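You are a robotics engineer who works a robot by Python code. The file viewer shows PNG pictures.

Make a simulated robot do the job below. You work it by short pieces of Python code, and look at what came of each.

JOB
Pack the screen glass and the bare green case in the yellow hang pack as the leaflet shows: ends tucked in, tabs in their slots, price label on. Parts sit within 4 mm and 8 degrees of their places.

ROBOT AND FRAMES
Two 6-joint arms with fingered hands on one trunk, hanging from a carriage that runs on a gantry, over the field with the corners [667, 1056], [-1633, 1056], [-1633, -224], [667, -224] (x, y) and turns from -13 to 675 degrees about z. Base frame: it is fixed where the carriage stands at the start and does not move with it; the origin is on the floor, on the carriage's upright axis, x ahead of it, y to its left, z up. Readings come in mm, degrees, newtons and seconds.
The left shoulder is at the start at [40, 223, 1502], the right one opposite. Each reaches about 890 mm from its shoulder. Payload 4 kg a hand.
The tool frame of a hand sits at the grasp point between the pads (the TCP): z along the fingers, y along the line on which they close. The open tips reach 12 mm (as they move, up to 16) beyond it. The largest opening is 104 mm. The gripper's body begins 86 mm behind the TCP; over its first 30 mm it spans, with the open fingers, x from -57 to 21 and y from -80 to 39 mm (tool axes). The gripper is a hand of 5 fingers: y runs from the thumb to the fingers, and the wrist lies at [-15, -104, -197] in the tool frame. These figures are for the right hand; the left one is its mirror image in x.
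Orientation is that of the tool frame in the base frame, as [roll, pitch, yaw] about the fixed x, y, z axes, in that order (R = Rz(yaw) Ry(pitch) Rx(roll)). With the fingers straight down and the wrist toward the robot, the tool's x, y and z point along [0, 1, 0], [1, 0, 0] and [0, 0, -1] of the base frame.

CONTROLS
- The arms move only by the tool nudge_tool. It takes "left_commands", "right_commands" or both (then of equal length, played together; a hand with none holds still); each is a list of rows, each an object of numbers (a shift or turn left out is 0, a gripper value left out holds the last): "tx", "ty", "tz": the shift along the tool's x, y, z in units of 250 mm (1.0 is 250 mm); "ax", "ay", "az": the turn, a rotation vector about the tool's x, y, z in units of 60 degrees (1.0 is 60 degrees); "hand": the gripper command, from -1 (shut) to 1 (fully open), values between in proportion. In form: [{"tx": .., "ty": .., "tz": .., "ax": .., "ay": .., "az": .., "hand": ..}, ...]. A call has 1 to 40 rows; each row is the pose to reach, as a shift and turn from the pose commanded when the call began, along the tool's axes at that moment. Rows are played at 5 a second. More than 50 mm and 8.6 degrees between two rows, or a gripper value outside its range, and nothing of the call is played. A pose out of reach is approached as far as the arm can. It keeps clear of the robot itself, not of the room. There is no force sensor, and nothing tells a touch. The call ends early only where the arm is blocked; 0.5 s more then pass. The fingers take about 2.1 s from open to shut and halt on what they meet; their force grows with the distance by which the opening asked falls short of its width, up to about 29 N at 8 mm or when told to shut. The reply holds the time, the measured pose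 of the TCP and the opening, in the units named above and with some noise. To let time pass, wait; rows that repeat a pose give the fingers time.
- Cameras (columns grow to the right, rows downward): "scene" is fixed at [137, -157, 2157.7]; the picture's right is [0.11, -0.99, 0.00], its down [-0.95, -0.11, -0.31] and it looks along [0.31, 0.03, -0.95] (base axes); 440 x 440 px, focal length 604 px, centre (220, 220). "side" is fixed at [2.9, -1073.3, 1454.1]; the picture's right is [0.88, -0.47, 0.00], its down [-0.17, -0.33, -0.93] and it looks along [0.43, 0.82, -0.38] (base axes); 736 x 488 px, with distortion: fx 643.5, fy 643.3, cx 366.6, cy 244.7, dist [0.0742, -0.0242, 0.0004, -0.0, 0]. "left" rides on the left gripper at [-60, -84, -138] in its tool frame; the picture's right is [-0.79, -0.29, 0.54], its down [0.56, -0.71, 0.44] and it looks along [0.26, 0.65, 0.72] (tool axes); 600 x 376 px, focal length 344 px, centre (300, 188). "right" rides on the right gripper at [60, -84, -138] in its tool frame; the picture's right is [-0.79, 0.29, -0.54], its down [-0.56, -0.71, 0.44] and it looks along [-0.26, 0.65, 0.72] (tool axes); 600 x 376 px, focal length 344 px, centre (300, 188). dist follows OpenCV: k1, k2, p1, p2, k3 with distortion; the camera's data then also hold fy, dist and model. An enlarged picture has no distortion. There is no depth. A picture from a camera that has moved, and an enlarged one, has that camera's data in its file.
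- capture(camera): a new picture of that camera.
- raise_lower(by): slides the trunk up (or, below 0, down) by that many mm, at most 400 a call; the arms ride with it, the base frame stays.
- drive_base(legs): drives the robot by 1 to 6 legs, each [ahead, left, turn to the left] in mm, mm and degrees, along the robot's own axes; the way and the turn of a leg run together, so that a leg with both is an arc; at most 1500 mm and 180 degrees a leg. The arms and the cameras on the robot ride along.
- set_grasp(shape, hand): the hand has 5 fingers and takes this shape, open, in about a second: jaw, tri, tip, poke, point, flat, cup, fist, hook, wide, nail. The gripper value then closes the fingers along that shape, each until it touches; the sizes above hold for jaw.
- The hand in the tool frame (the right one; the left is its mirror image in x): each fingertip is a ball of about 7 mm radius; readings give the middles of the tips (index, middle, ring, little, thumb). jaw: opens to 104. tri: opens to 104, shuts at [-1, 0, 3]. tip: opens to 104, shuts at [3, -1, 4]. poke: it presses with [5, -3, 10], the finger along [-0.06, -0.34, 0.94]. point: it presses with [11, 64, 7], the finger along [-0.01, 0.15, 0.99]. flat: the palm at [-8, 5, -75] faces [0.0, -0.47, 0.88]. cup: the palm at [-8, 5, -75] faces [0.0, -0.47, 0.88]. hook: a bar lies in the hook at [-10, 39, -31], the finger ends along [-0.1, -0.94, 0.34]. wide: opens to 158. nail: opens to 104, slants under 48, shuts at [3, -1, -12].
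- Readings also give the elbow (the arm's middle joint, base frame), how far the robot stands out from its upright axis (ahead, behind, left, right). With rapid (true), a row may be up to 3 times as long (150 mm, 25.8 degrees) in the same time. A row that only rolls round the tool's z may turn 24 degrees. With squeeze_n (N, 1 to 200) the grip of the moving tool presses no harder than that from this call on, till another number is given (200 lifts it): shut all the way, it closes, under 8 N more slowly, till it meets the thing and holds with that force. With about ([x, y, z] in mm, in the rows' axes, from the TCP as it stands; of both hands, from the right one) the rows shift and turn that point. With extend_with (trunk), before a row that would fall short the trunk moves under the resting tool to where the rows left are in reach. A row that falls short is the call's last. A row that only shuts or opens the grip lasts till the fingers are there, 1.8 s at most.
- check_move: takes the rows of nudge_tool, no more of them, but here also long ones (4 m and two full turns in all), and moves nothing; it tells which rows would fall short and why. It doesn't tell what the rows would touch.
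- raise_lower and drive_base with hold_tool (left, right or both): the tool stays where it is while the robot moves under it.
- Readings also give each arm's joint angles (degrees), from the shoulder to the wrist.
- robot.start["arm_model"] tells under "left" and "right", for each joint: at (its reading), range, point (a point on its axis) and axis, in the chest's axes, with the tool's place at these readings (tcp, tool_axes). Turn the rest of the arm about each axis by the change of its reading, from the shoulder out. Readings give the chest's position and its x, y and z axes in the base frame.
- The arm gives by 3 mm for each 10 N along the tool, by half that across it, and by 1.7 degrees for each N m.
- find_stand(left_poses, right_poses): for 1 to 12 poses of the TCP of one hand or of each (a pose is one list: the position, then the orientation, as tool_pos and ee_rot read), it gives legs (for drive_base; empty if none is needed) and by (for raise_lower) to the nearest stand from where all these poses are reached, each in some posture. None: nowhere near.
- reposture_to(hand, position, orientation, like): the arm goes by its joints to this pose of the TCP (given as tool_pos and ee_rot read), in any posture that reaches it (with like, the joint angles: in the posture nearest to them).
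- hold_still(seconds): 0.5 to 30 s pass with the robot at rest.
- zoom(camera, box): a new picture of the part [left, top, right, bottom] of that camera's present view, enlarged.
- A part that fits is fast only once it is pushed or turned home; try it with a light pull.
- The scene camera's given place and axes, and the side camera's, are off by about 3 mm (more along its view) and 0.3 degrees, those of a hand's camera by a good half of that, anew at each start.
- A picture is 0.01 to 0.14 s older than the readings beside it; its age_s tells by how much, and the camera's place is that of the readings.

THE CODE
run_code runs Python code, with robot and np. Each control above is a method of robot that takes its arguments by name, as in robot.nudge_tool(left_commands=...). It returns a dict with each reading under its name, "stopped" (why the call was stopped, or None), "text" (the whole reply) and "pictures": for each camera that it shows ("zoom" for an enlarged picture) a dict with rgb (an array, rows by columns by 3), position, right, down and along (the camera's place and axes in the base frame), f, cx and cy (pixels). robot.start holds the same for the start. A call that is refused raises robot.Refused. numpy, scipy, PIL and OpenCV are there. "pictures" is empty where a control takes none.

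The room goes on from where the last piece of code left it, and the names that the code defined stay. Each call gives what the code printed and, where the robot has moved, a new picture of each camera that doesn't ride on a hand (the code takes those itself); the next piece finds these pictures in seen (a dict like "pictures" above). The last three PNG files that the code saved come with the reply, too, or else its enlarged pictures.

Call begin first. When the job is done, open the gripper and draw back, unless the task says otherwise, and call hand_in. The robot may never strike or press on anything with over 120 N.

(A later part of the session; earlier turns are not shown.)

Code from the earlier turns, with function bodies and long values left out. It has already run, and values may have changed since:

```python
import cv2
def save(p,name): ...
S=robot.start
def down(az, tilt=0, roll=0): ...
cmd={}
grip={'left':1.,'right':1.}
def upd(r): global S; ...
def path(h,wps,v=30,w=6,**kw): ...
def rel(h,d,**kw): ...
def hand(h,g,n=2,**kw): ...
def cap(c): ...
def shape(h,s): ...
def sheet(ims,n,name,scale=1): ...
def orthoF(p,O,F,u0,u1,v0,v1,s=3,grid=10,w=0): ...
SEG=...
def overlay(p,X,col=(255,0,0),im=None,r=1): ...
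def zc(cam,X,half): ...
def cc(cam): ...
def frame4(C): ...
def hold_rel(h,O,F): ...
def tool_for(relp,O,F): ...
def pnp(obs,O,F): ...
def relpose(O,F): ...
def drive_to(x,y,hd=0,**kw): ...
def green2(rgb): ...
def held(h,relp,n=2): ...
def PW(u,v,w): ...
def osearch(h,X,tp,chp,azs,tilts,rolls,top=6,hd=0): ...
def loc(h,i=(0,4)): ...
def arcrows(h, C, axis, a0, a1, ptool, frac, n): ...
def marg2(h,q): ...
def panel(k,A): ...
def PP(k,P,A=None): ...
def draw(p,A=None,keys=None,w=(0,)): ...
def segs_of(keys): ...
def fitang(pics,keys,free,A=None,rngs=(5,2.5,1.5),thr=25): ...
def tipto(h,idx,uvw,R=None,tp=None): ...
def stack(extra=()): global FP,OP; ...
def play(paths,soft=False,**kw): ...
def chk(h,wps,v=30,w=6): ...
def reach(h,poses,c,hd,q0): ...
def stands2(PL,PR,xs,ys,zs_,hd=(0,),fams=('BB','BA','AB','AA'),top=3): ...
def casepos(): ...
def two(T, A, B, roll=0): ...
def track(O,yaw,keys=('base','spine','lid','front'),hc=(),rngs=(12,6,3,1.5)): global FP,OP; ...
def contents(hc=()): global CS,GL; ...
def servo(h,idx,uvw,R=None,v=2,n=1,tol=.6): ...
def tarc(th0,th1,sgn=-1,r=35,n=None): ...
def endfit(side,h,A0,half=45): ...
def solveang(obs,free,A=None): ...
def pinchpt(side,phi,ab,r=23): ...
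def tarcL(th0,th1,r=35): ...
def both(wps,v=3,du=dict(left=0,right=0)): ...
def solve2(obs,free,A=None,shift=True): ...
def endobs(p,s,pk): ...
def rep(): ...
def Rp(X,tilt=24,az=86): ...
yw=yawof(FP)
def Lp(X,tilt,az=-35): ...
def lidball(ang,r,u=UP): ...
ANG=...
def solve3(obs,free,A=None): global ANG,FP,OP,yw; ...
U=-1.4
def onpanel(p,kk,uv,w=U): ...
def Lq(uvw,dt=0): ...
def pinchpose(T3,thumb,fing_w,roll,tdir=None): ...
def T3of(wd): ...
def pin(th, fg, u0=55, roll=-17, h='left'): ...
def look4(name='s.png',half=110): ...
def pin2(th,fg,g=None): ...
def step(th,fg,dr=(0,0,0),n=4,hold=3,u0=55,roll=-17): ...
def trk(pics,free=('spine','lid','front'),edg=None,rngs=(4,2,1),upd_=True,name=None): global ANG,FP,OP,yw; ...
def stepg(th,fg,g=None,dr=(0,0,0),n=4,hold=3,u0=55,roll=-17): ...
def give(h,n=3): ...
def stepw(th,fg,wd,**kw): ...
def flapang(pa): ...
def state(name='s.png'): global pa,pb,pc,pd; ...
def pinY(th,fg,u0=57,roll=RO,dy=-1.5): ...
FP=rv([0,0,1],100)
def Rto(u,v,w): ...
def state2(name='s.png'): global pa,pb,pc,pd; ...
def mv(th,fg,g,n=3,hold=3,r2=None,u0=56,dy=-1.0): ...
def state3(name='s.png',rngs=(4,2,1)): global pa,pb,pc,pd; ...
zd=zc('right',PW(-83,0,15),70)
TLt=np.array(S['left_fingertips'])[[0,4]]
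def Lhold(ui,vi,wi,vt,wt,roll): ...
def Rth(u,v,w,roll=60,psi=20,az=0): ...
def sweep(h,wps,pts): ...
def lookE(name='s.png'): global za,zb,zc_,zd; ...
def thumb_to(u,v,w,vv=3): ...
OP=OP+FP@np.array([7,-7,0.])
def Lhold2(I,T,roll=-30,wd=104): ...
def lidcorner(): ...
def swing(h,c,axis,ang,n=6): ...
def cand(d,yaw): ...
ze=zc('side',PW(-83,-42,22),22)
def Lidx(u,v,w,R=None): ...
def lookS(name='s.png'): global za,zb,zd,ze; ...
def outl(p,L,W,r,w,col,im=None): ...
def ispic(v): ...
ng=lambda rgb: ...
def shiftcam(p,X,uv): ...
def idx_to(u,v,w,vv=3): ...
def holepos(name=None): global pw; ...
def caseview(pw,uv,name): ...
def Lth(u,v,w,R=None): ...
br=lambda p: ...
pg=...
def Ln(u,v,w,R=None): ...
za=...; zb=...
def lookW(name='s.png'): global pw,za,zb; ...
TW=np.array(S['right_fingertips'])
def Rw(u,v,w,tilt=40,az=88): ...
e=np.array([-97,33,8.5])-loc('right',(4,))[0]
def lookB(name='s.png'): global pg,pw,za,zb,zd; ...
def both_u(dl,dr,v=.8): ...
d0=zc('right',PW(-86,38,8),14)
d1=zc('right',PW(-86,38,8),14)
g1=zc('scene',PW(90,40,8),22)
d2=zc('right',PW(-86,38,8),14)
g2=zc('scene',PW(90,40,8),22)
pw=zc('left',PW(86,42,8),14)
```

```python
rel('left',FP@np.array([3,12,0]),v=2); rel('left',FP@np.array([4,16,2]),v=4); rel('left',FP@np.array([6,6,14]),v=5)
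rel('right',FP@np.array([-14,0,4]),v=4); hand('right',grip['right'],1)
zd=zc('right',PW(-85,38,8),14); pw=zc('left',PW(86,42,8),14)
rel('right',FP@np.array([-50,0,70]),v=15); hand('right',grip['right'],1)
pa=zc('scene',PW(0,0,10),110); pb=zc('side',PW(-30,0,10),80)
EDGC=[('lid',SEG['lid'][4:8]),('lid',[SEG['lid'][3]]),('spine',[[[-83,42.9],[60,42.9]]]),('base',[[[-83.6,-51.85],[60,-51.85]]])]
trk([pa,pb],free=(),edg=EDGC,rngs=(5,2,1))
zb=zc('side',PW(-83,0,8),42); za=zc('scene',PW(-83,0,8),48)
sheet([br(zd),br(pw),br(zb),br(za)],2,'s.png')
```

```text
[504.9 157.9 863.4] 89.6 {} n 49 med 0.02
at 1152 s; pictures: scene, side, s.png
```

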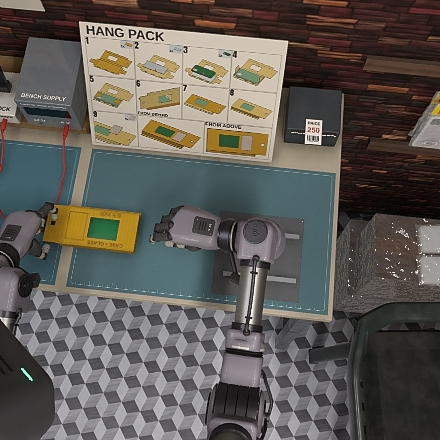

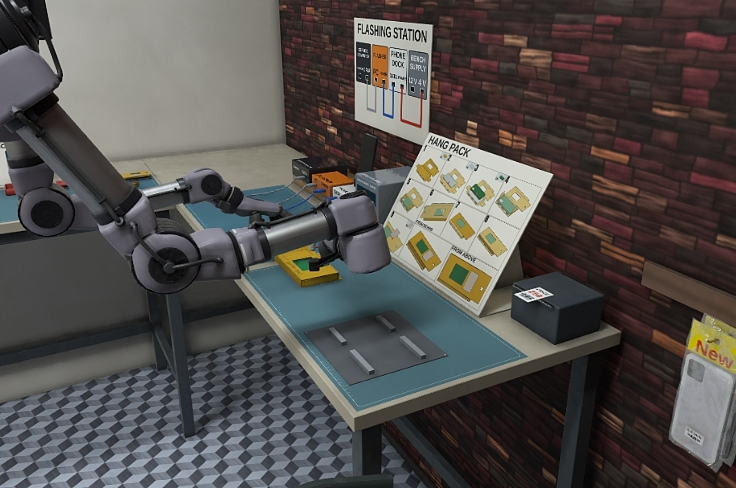

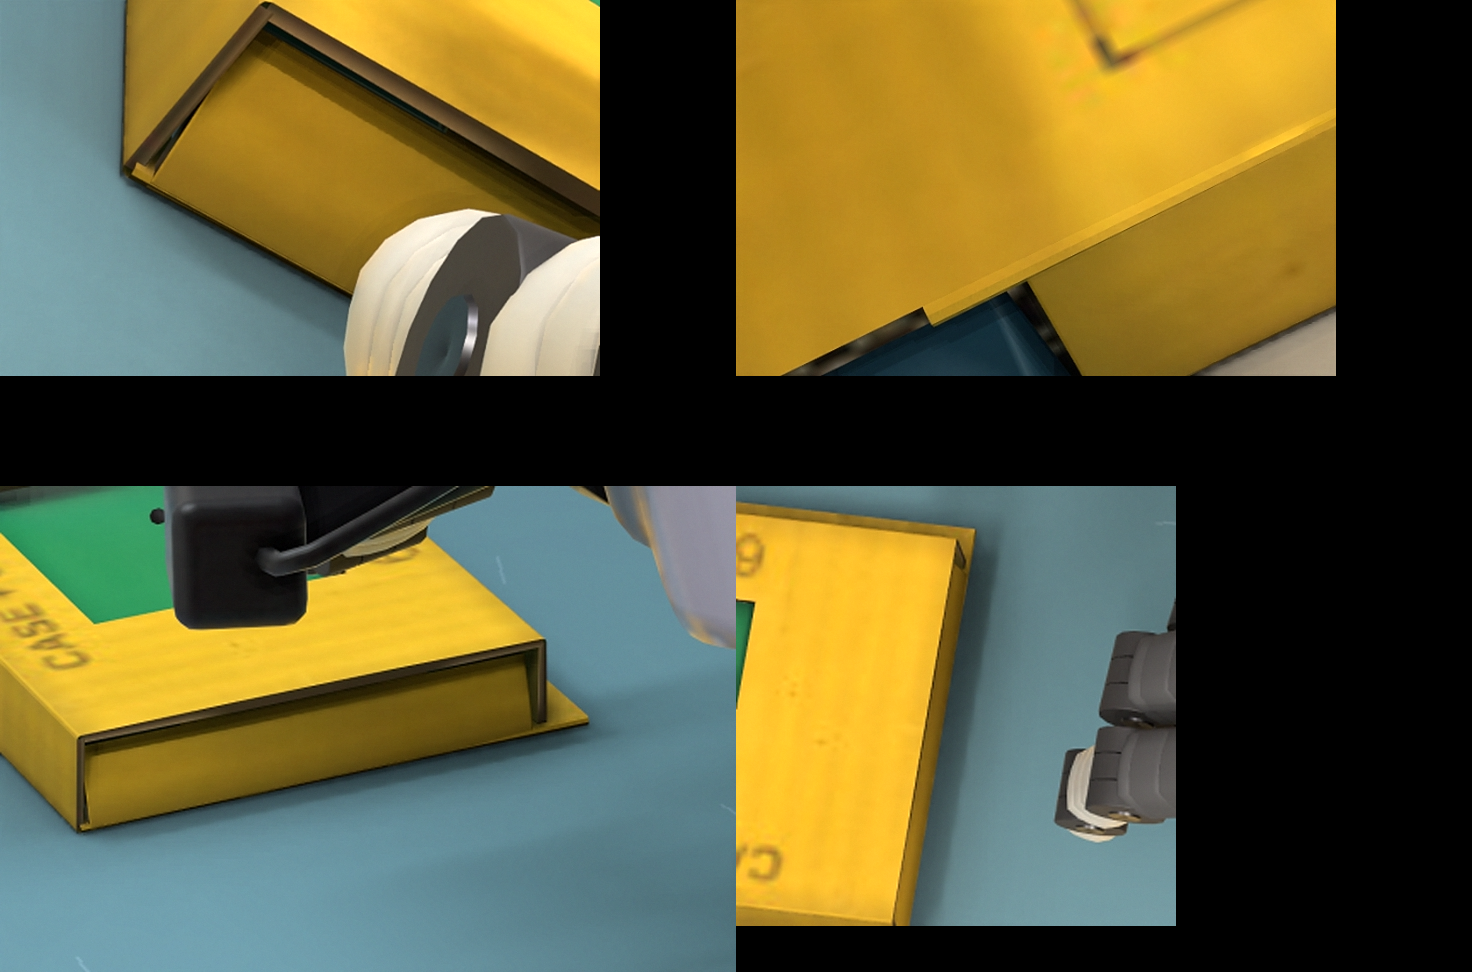

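```python
ANG['wallN']=100
obs=[(zb,'spine',[-83,59.4,U],(76,251)),(zb,'spine',[-83,42.9,U],(77,346)),(zb,'lid',[-83,145.6,U],(545,154)),(zb,'front',[-83,160.65,U],(546,236)),(zb,'base',[-83.6,-51.85,0],(589,233)),(zb,'wallN',[-97.3,-41.35,U],(523,168)),(zb,'wallN',[-83.6,-41.35,U],(533,243)),(zb,'lid',[-41.1,78.65,U],(93,138)),
(za,'lid',[-83,145.6,U],(221,54)),(za,'base',[-83.6,-51.85,0],(239,42)),(za,'lid',[-41.1,126.4,U],(19,116)),(za,'spine',[-83,59.4,U],(157,435))]
solve3(obs,['spine','lid','front','wallN'])
Xs=np.vstack([PP('spine',[[-83,42.9,U],[-83,59.4,U]]),PP('lid',[[-83,75,U]])])
d2_=shiftcam(zd,Xs[:2],np.array([[121,175],[266,3]],float))
im=br(zd)
for a,col in ((90,(255,0,0)),(100,(0,255,0)),(110,(0,0,255))):
    A=dict(ANG,wallN=a); overlay(d2_,PP('wallN',[[-u,41.35,U] for u in np.arange(83.6,97.4,1)]+[[-97.3,v,U] for v in np.arange(24,41,1)],A),col,im,r=.8)
save(cv2.resize(im[:260,80:480],None,fx=3,fy=3,interpolation=cv2.INTER_CUBIC),'s.png')
```

```text
[496.   161.63 863.4 ] 89.7 {'spine': 92.4, 'lid': 87.7, 'front': 93.0, 'wallN': 112.3} res [0.4 0.6 0.1 0.1 0.1 0.3 0.8 0.2 0.1 0.4 0.6 0.7]
cam shift [11.5 -2.9 -5.3] [ 1.3 -0.1 -1.3  0.2]
at 1152 s; pictures: s.png
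```

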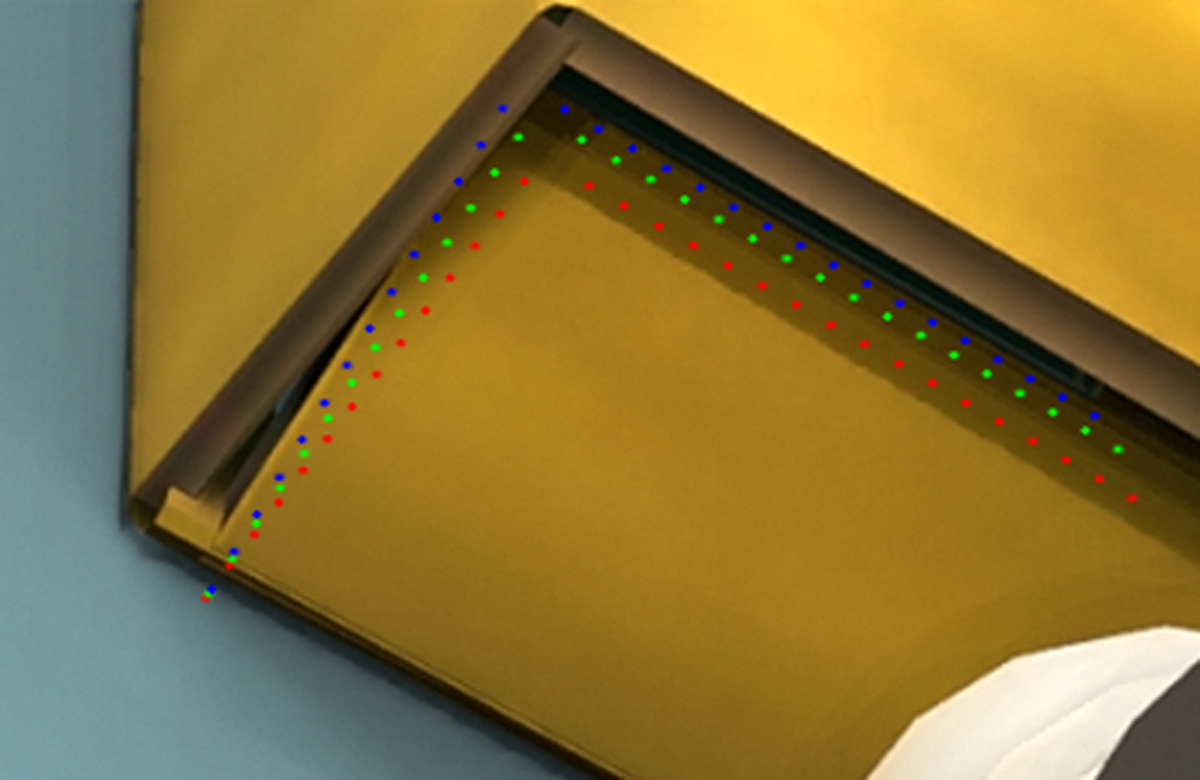

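```python
ANG['wallN']=105.5
pw1=zc('left',PW(86,42,8),14)
rel('left',[0,0,35],v=10); shape('left','tip'); hand('left',1,1)
wl=[Lidx(10,0,70),Lidx(10,-15,40)]
print(chk('left',wl)); path('left',wl,v=15,w=6); hand('left',1,1)
pw=zc('left',PW(-40,-12,11),30); pg=zc('scene',PW(-41,-10,12),30)
sheet([br(pw1),br(pw),br(pg)],3,'s.png')
```

```text
left margin 7.7 end q [ 12.   2.   0.  90.  41. -74. -10.]
True
at 1157 s; pictures: scene, side, s.png
```

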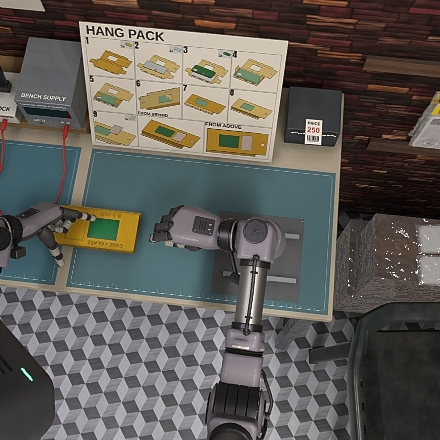

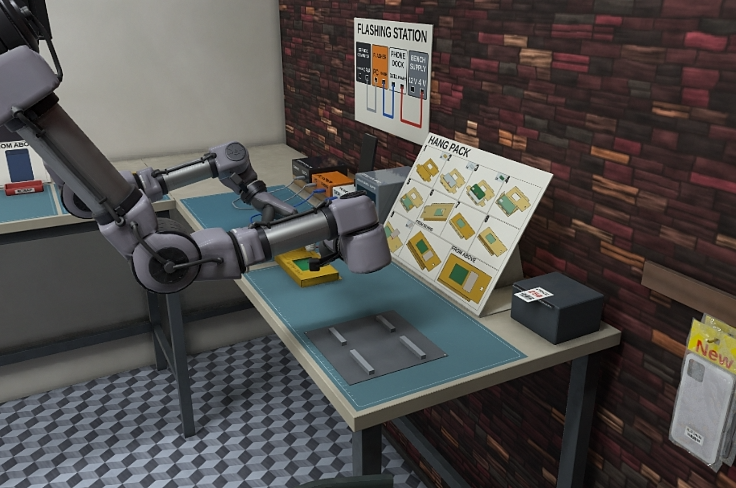

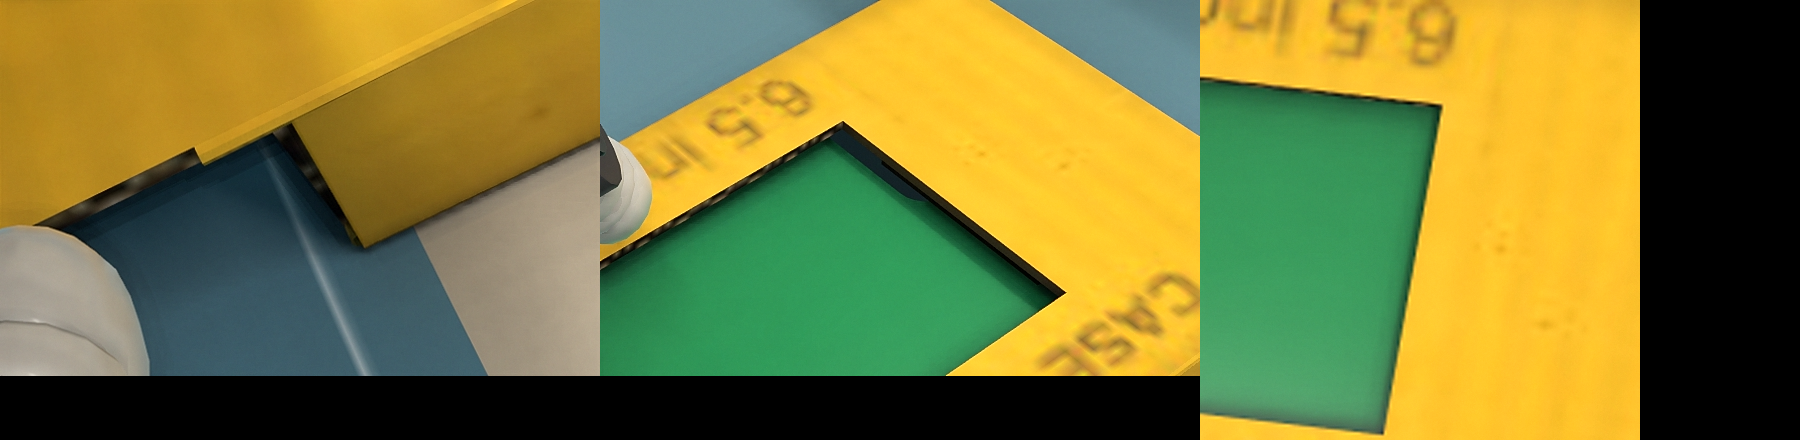

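```python
pw2=shiftcam(pw,PP('lid',[[-41.1,126.4,U],[-41.1,78.65,U]]),np.array([[243,121],[466,293]],float))
i1=np.clip(orthoF(pw2,OP,FP,-52,-32,-32,28,s=12,grid=5,w=11.5)*3.,0,255).astype(np.uint8); i2=np.clip(orthoF(pw2,OP,FP,-52,-32,-32,28,s=12,grid=5,w=13)*3.,0,255).astype(np.uint8)
Xs=np.vstack([PP('spine',[[83.2,42.9,U],[83.2,57.9,U]]),PP('lid',[[92,59.4,U]])])
q=shiftcam(pw1,Xs[:2],np.array([[364,247],[291,124]],float)); im=np.clip(pw1['rgb']*2.2,0,255).astype(np.uint8)
for a,col in ((90,(255,0,0)),(80,(0,255,0))):
    A=dict(ANG,wallP=a); overlay(q,PP('wallP',[[u,41.35,U] for u in np.arange(83.6,97.3,1)],A),col,im,r=.7)
sheet([i1,i2,cv2.resize(im[90:270,240:400],None,fx=4,fy=4,interpolation=cv2.INTER_CUBIC)],3,'s.png')
```

```text
cam shift [-0.9  1.4  1.1] [-0.6  0.6  0.5 -0.6]
cam shift [-0.5 -4.6 -8. ] [-1.1 -0.4  1.1  0.4]
at 1157 s; pictures: s.png
```

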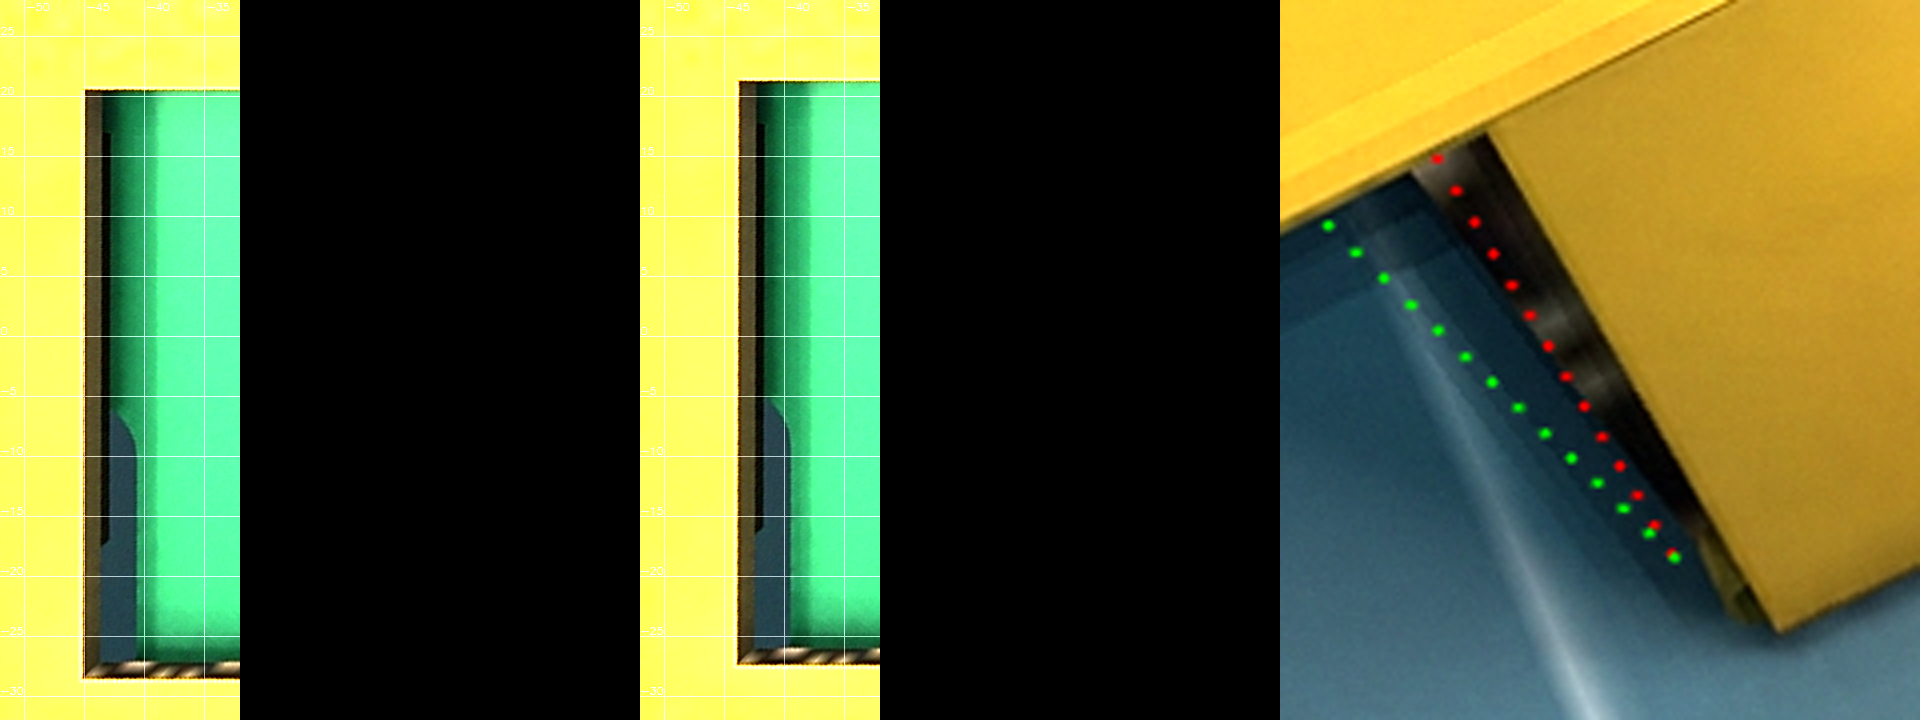

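```python
Rt=down(yw-90,10,-40)
p,R=Lth(2,-0.5,18); print(((np.array(S['left_fingertips'])@R.T+p-OP)@FP).round(0),p+R@[15,-104,-197])
for P in ([58,30,-60],[57,-80,-86]): print(((p+R@P-OP)@FP).round(0))
wl=[(cmd['left'][0]+[0,0,20],None),Lth(2,-.5,55),Lth(2,-.5,25)]
if chk('left',wl+[Lth(-15,-.5,8)]):
    path('left',wl,v=12,w=5); hand('left',1,1); print(loc('left',(0,4)))
    rel('right',[0,-20,40],v=15)
    def lookC(name='s.png'):
        global za,zb,ze,pw
        za=zc('scene',PW(-35,0,12),60); zb=zc('side',PW(-40,0,10),60); ze=zc('side',PW(-83,-35,8),14); pw=zc('left',PW(-40,-8,11),30); sheet([za['rgb'],br(ze),br(pw),zb['rgb']],2,name)
    lookC()
```

```text
[[  -7. -114.   44.]
 [  42.  -49.   58.]
 [  60.  -47.   54.]
 [  76.  -45.   48.]
 [   3.    1.   19.]] [ 428.02  303.55 1014.17]
[ 87. -86.  43.]
[102.  26.  45.]
left margin 5.6 end q [ 18.  -5.   0.  73.  39. -45.  -6.]
[[  -7.47 -113.3    50.63]
 [   3.55    1.12   26.06]]
at 1162 s; pictures: scene, side, s.png
```

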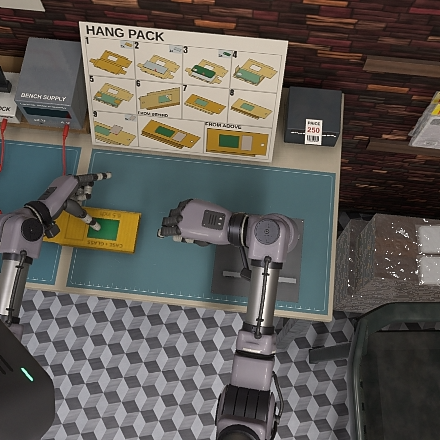

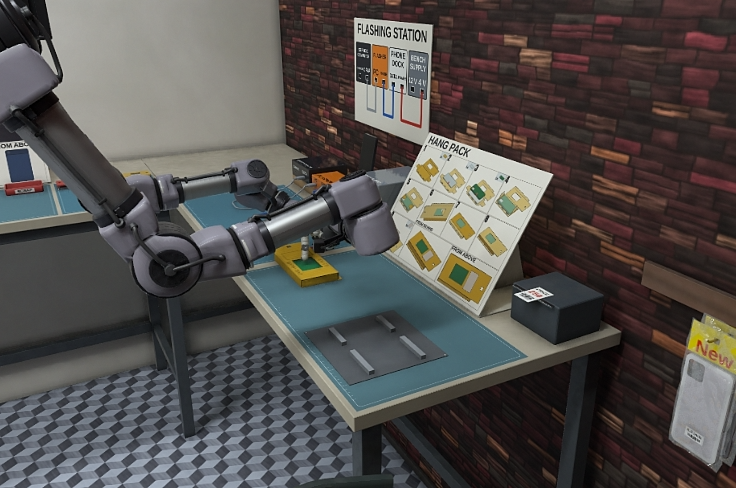

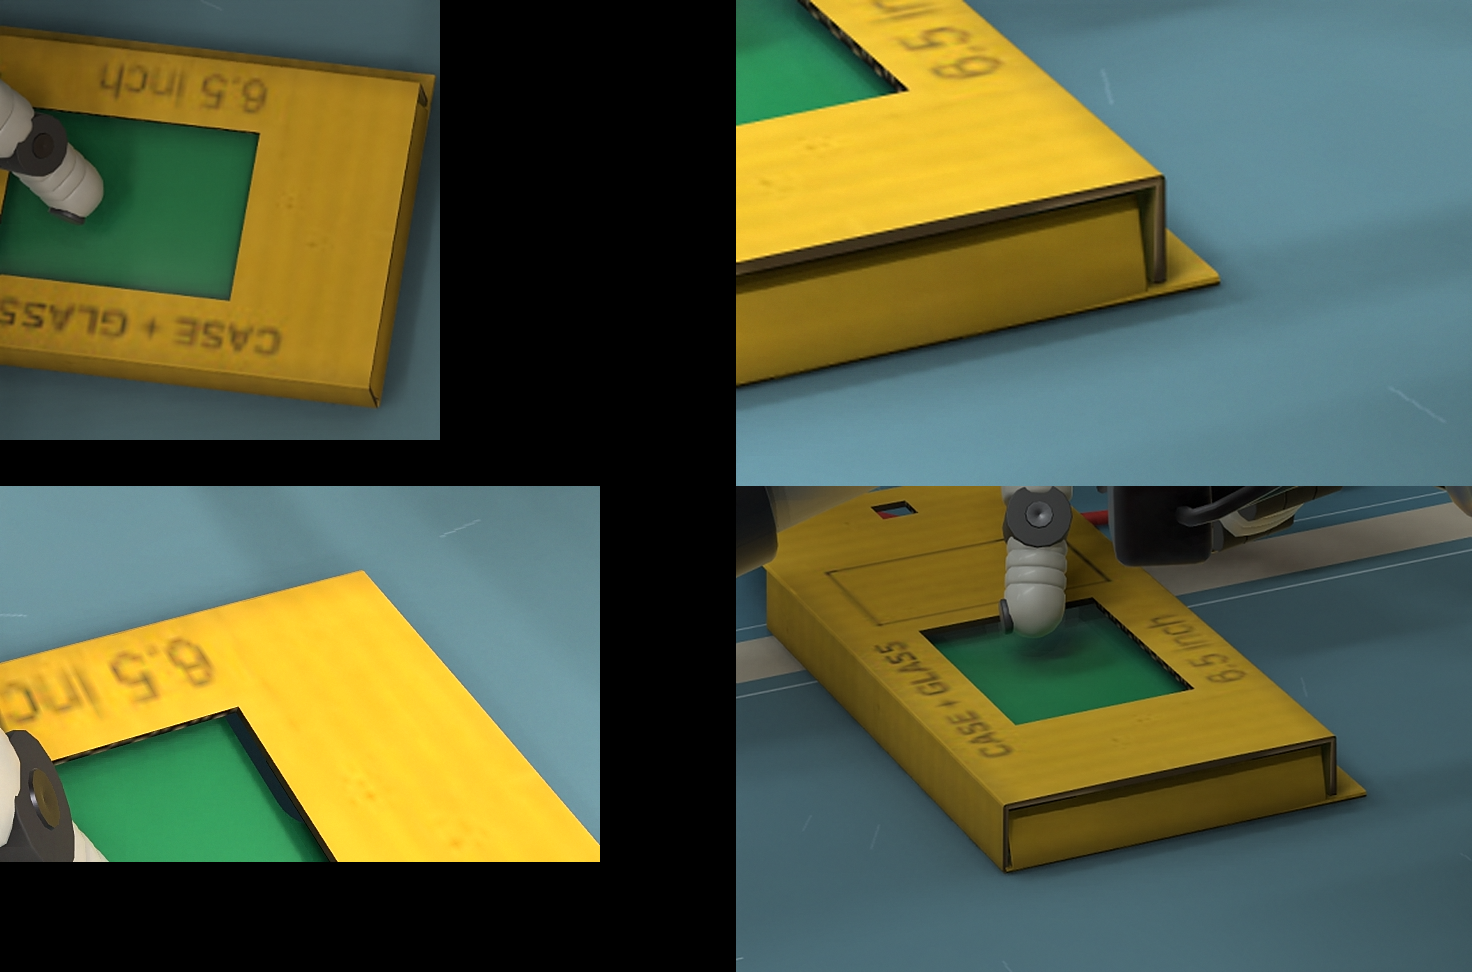

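```python
rel('left',FP@np.array([0,-1.3,-10.3]),v=1.5); hand('left',1,1); give('left',1)
ims=[br(zc('side',PW(-83,-35,8),14))[100:340,250:560]]
for k in range(2):
    rel('left',FP@np.array([-2.5,0,-1.5]),v=.8); hand('left',1,1); give('left',1); ims.append(br(zc('side',PW(-83,-35,8),14))[100:340,250:560])
sheet(ims,3,'a.png',2); lookC()
```

```text
left give uvw [0.6 0.2 0.7] rot uvw [ 0.27 -0.11 -0.29] tips [[-6.8, -114.8, 41.3], [42.3, -50.2, 55.2], [4.9, 2.6, 17.3]] w 99.4
left give uvw [ 1.  -1.6  1.1] rot uvw [0.31 0.18 0.11] tips [[-8.4, -116.7, 40.2], [40.3, -51.8, 53.9], [4.0, 2.1, 16.0]] w 101.6
left give uvw [ 2.2 -2.3  2.2] rot uvw [0.45 0.06 0.08] tips [[-9.8, -117.5, 39.6], [38.9, -52.6, 53.6], [2.5, 2.5, 15.9]] w 100.5
at 1169 s; pictures: scene, side, a.png, s.png
```

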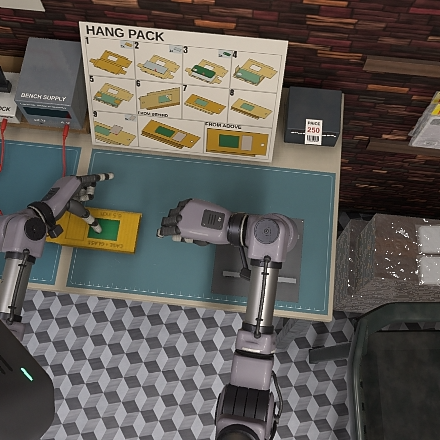

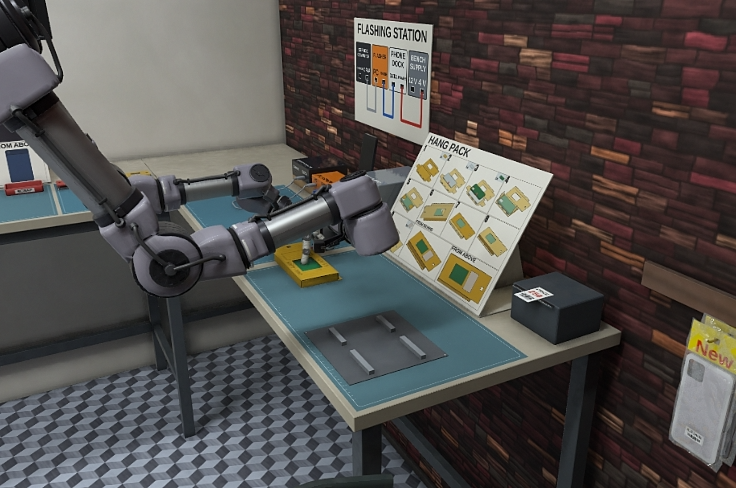

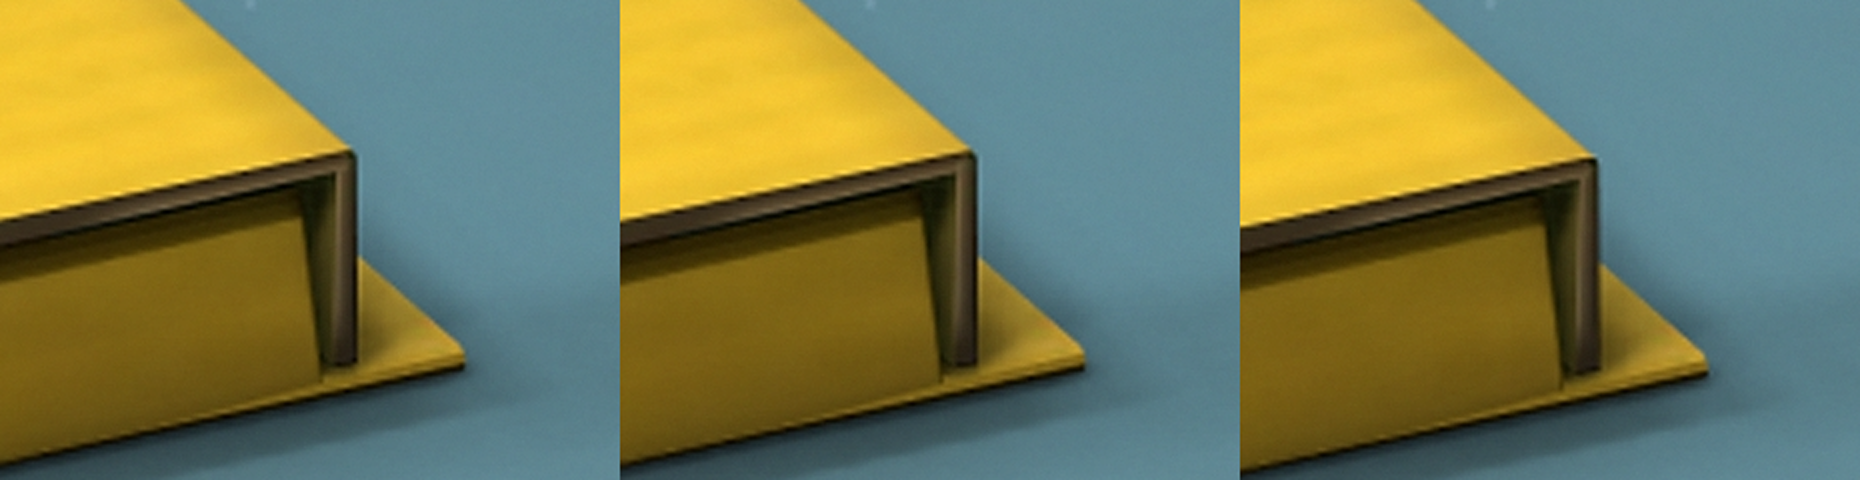

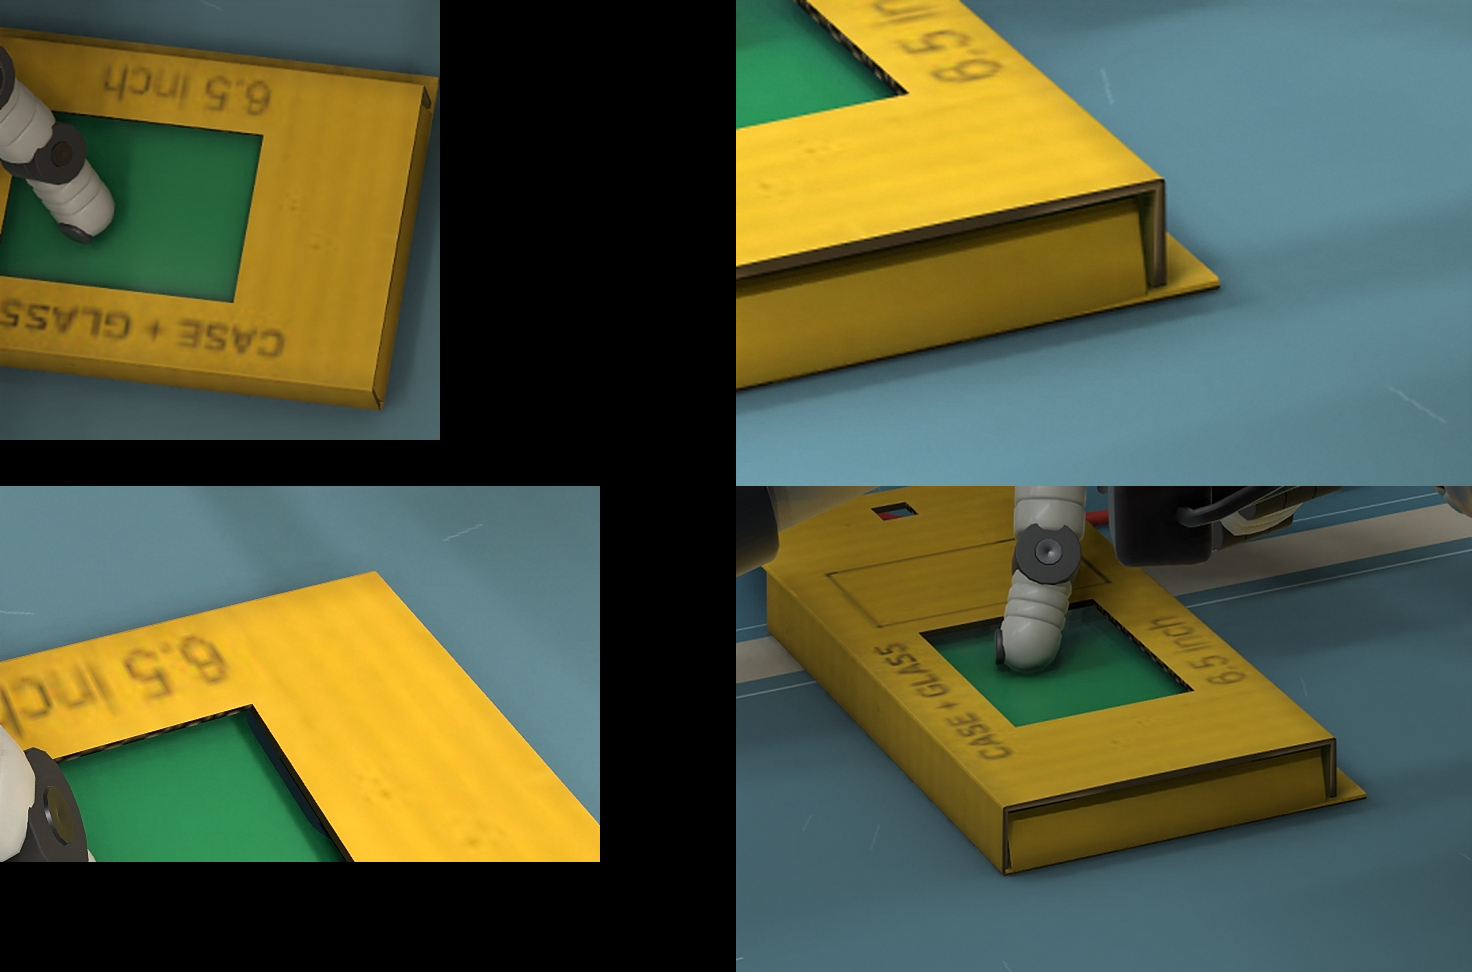

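```python
import inspect
give('left')
za=zc('scene',PW(-10,0,12),130); zb=zc('side',PW(-20,0,10),130); ze=zc('side',PW(-83,-35,8),14); pw=zc('left',PW(-40,-8,11),30)
sheet([za['rgb'],zb['rgb'],br(ze),br(pw)],2,'s.png')
pr=cap('right'); save(pr['rgb'],'r.png')
print(Rt, TLt, TW)
```

```text
left give uvw [ 1.6 -2.2  2.9] rot uvw [0.53 0.05 0.12] tips [[-10.4, -117.4, 40.2], [38.3, -52.5, 54.3], [1.0, 1.8, 16.3]] w 101.4
[[ 0.11  0.98  0.13]
 [ 0.77 -0.   -0.64]
 [-0.63  0.17 -0.75]] [[-11.1  57.2   3.4]
 [ -0.2 -59.    2.1]] [[  7.2  16.6   4.5]
 [-10.9  -4.3 -47.2]
 [-26.2  -7.1 -56.3]
 [-42.2 -10.5 -61.9]
 [  0.3 -19.1   3.1]]
at 1170 s; pictures: scene, side, s.png, r.png
```

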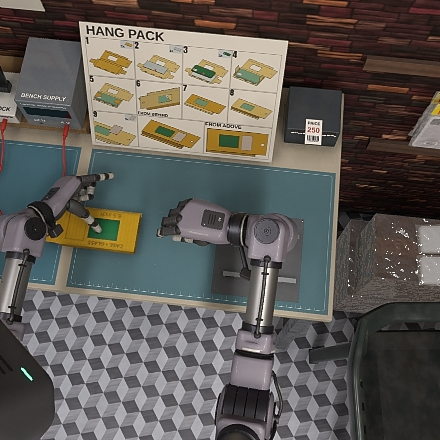

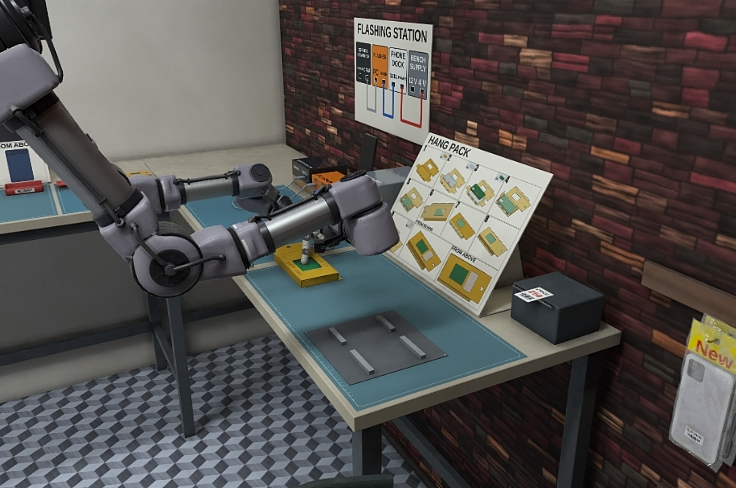

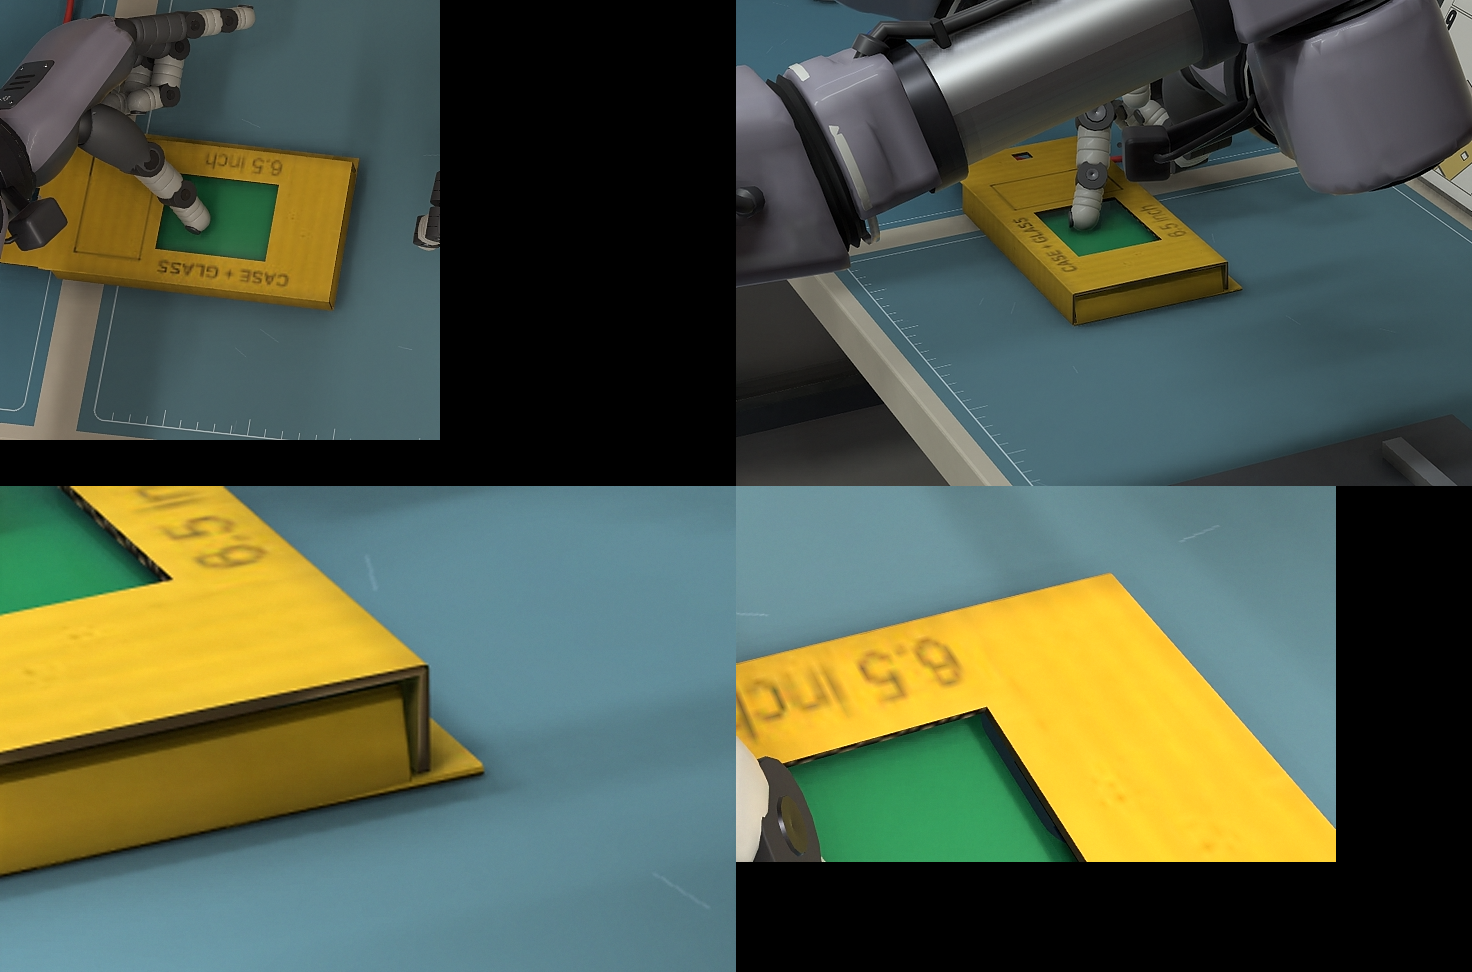

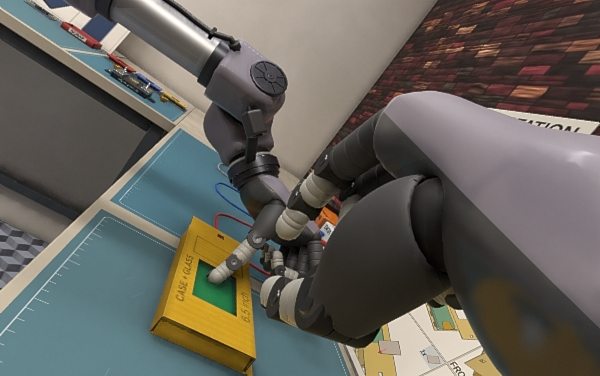

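```python
za=zc('scene',PW(0,0,12),130); zb=zc('side',PW(0,0,10),130)
trk([za,zb],free=(),edg=EDGC)
wps=[(*Rw(-110,0,60),None),(*Rw(-100,0,18),None)]
print(chk('right',wps))
path('right',wps,v=20); path('right',[(*Rw(-94,0,17),None)],v=3); give('right'); give('left')
zb=zc('side',PW(-83,0,10),45); za=zc('scene',PW(-85,0,10),40); zd=zc('right',PW(-83,0,12),30); pw=zc('left',PW(-83,0,12),30)
sheet([br(zb),br(za),br(zd),br(pw)],2,'s.png')
```

```text
[495.8 160.6 863.4] 90.0 {} n 220 med 0.21
ik fails at 5 [496.5   73.23 896.05] [  46.58   -3.62    0.     22.14   76.76  -80.8  -109.8 ]
False
right give uvw [-2.9  0.6  2. ] rot uvw [ 0.2   0.09 -0.1 ] tips [[-68.4, 6.5, 40.9], [-118.2, -9.9, 67.1], [-96.3, 0.5, 19.3]] w 22.0
left give uvw [-0.1 -2.   2.7] rot uvw [0.31 0.18 0.01] tips [[-11.6, -117.2, 40.3], [37.5, -52.6, 54.0], [0.8, 1.9, 16.8]] w 101.4
at 1177 s; pictures: scene, side, s.png
```

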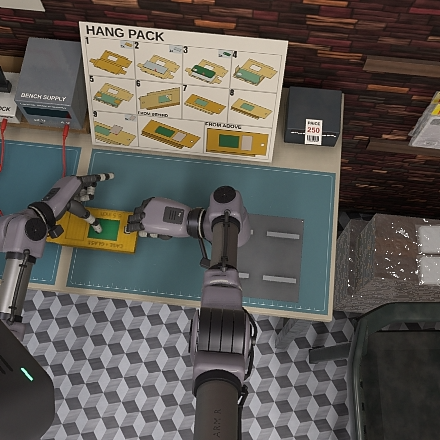

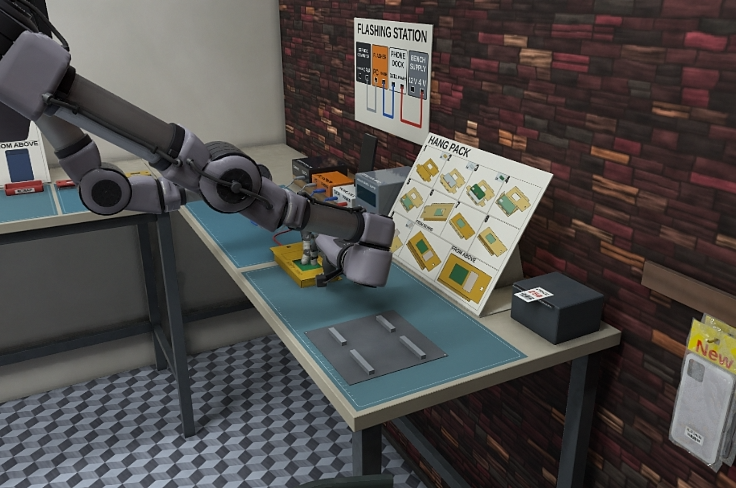

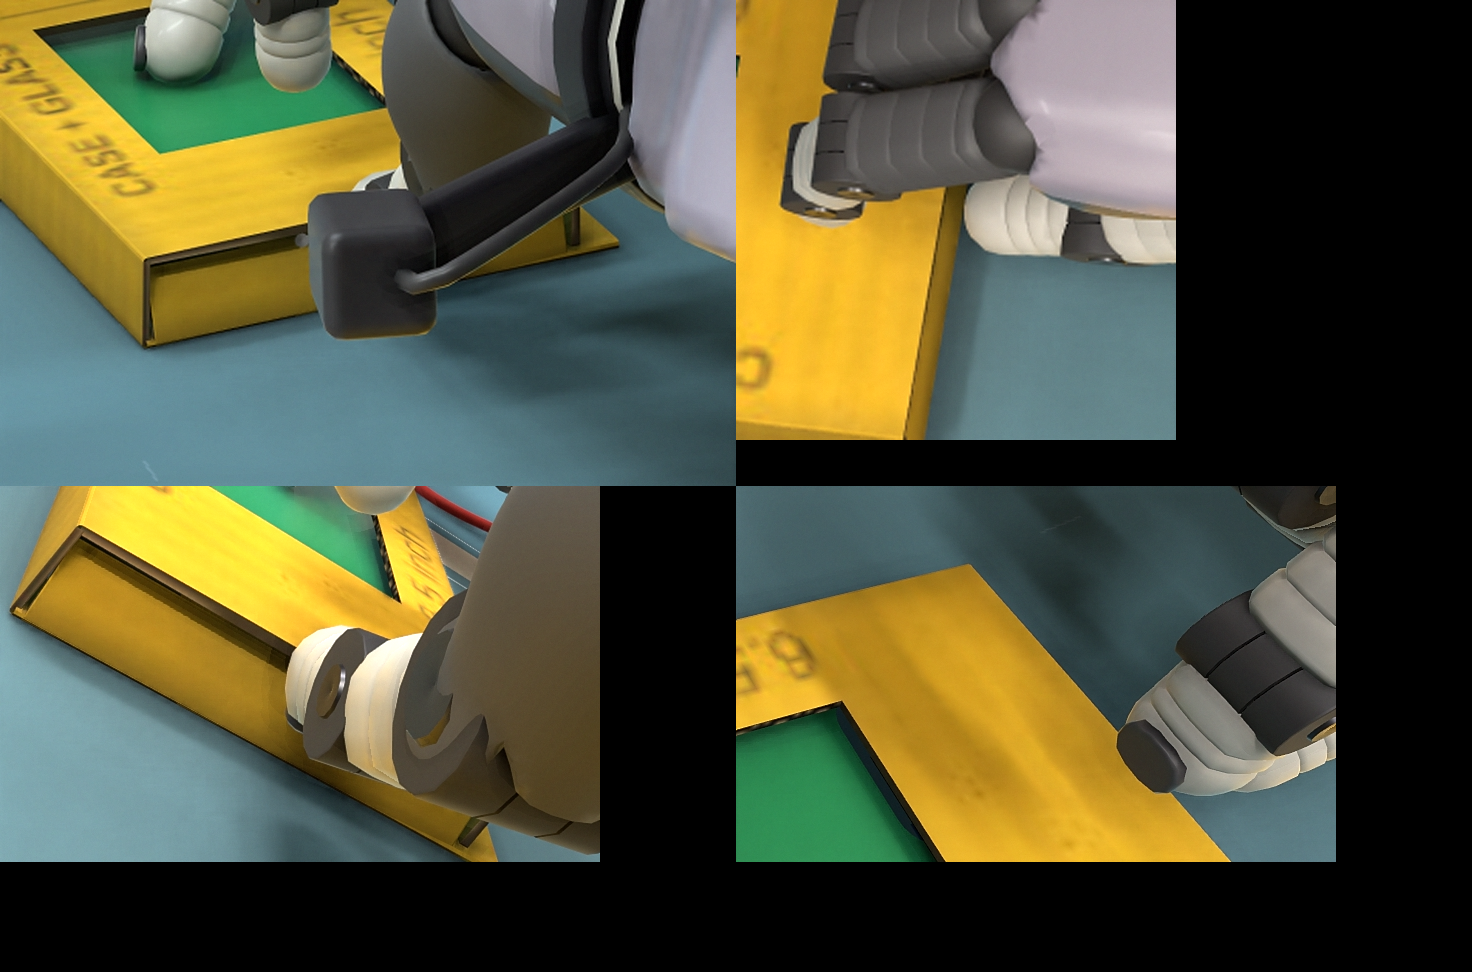

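```python
path('left',[(*Lth(1.5,2,21),None),(*Lth(1.5,2,40),None)],v=4)
path('right',[(*Rw(-104,0,30),None),(*Rw(-110,0,60),None)],v=10)
give('left'); give('right')
stands2([Lth(2,2,15),Lth(-12,2,10),Lth(2,2,40)],[Rw(-89,0,15),Rw(-110,0,60)],[-60,-30,0,30,60],[30,50,70,90,110],[1330,1360,1390],fams=('BB',),top=8)
```

```text
FELL SHORT ['right hand out of reach, approached as far as the arm can: row 4 (row 4: joint 3 at its end (1 is at the shoulder); short by 7.0 mm and 0.0 degrees)']
Traceback (most recent call last):
  File "code225", line 2, in <module>
    path('right',[(*Rw(-104,0,30),None),(*Rw(-110,0,60),None)],v=10)
    ~~~~^^^^^^^^^^^^^^^^^^^^^^^^^^^^^^^^^^^^^^^^^^^^^^^^^^^^^^^^^^^^
  File "code6", line 101, in path
    def path(h,wps,v=30,w=6,**kw): return play({h:dense(h,wps,v,w)},**kw)
                                          ~~~~^^^^^^^^^^^^^^^^^^^^^^^^^^^
  File "code61", line 5, in play
    if not ok and not soft: raise RuntimeError('move fell short')
                            ^^^^^^^^^^^^^^^^^^^^^^^^^^^^^^^^^^^^^
RuntimeError: move fell short
at 1180 s; pictures: scene, side
```

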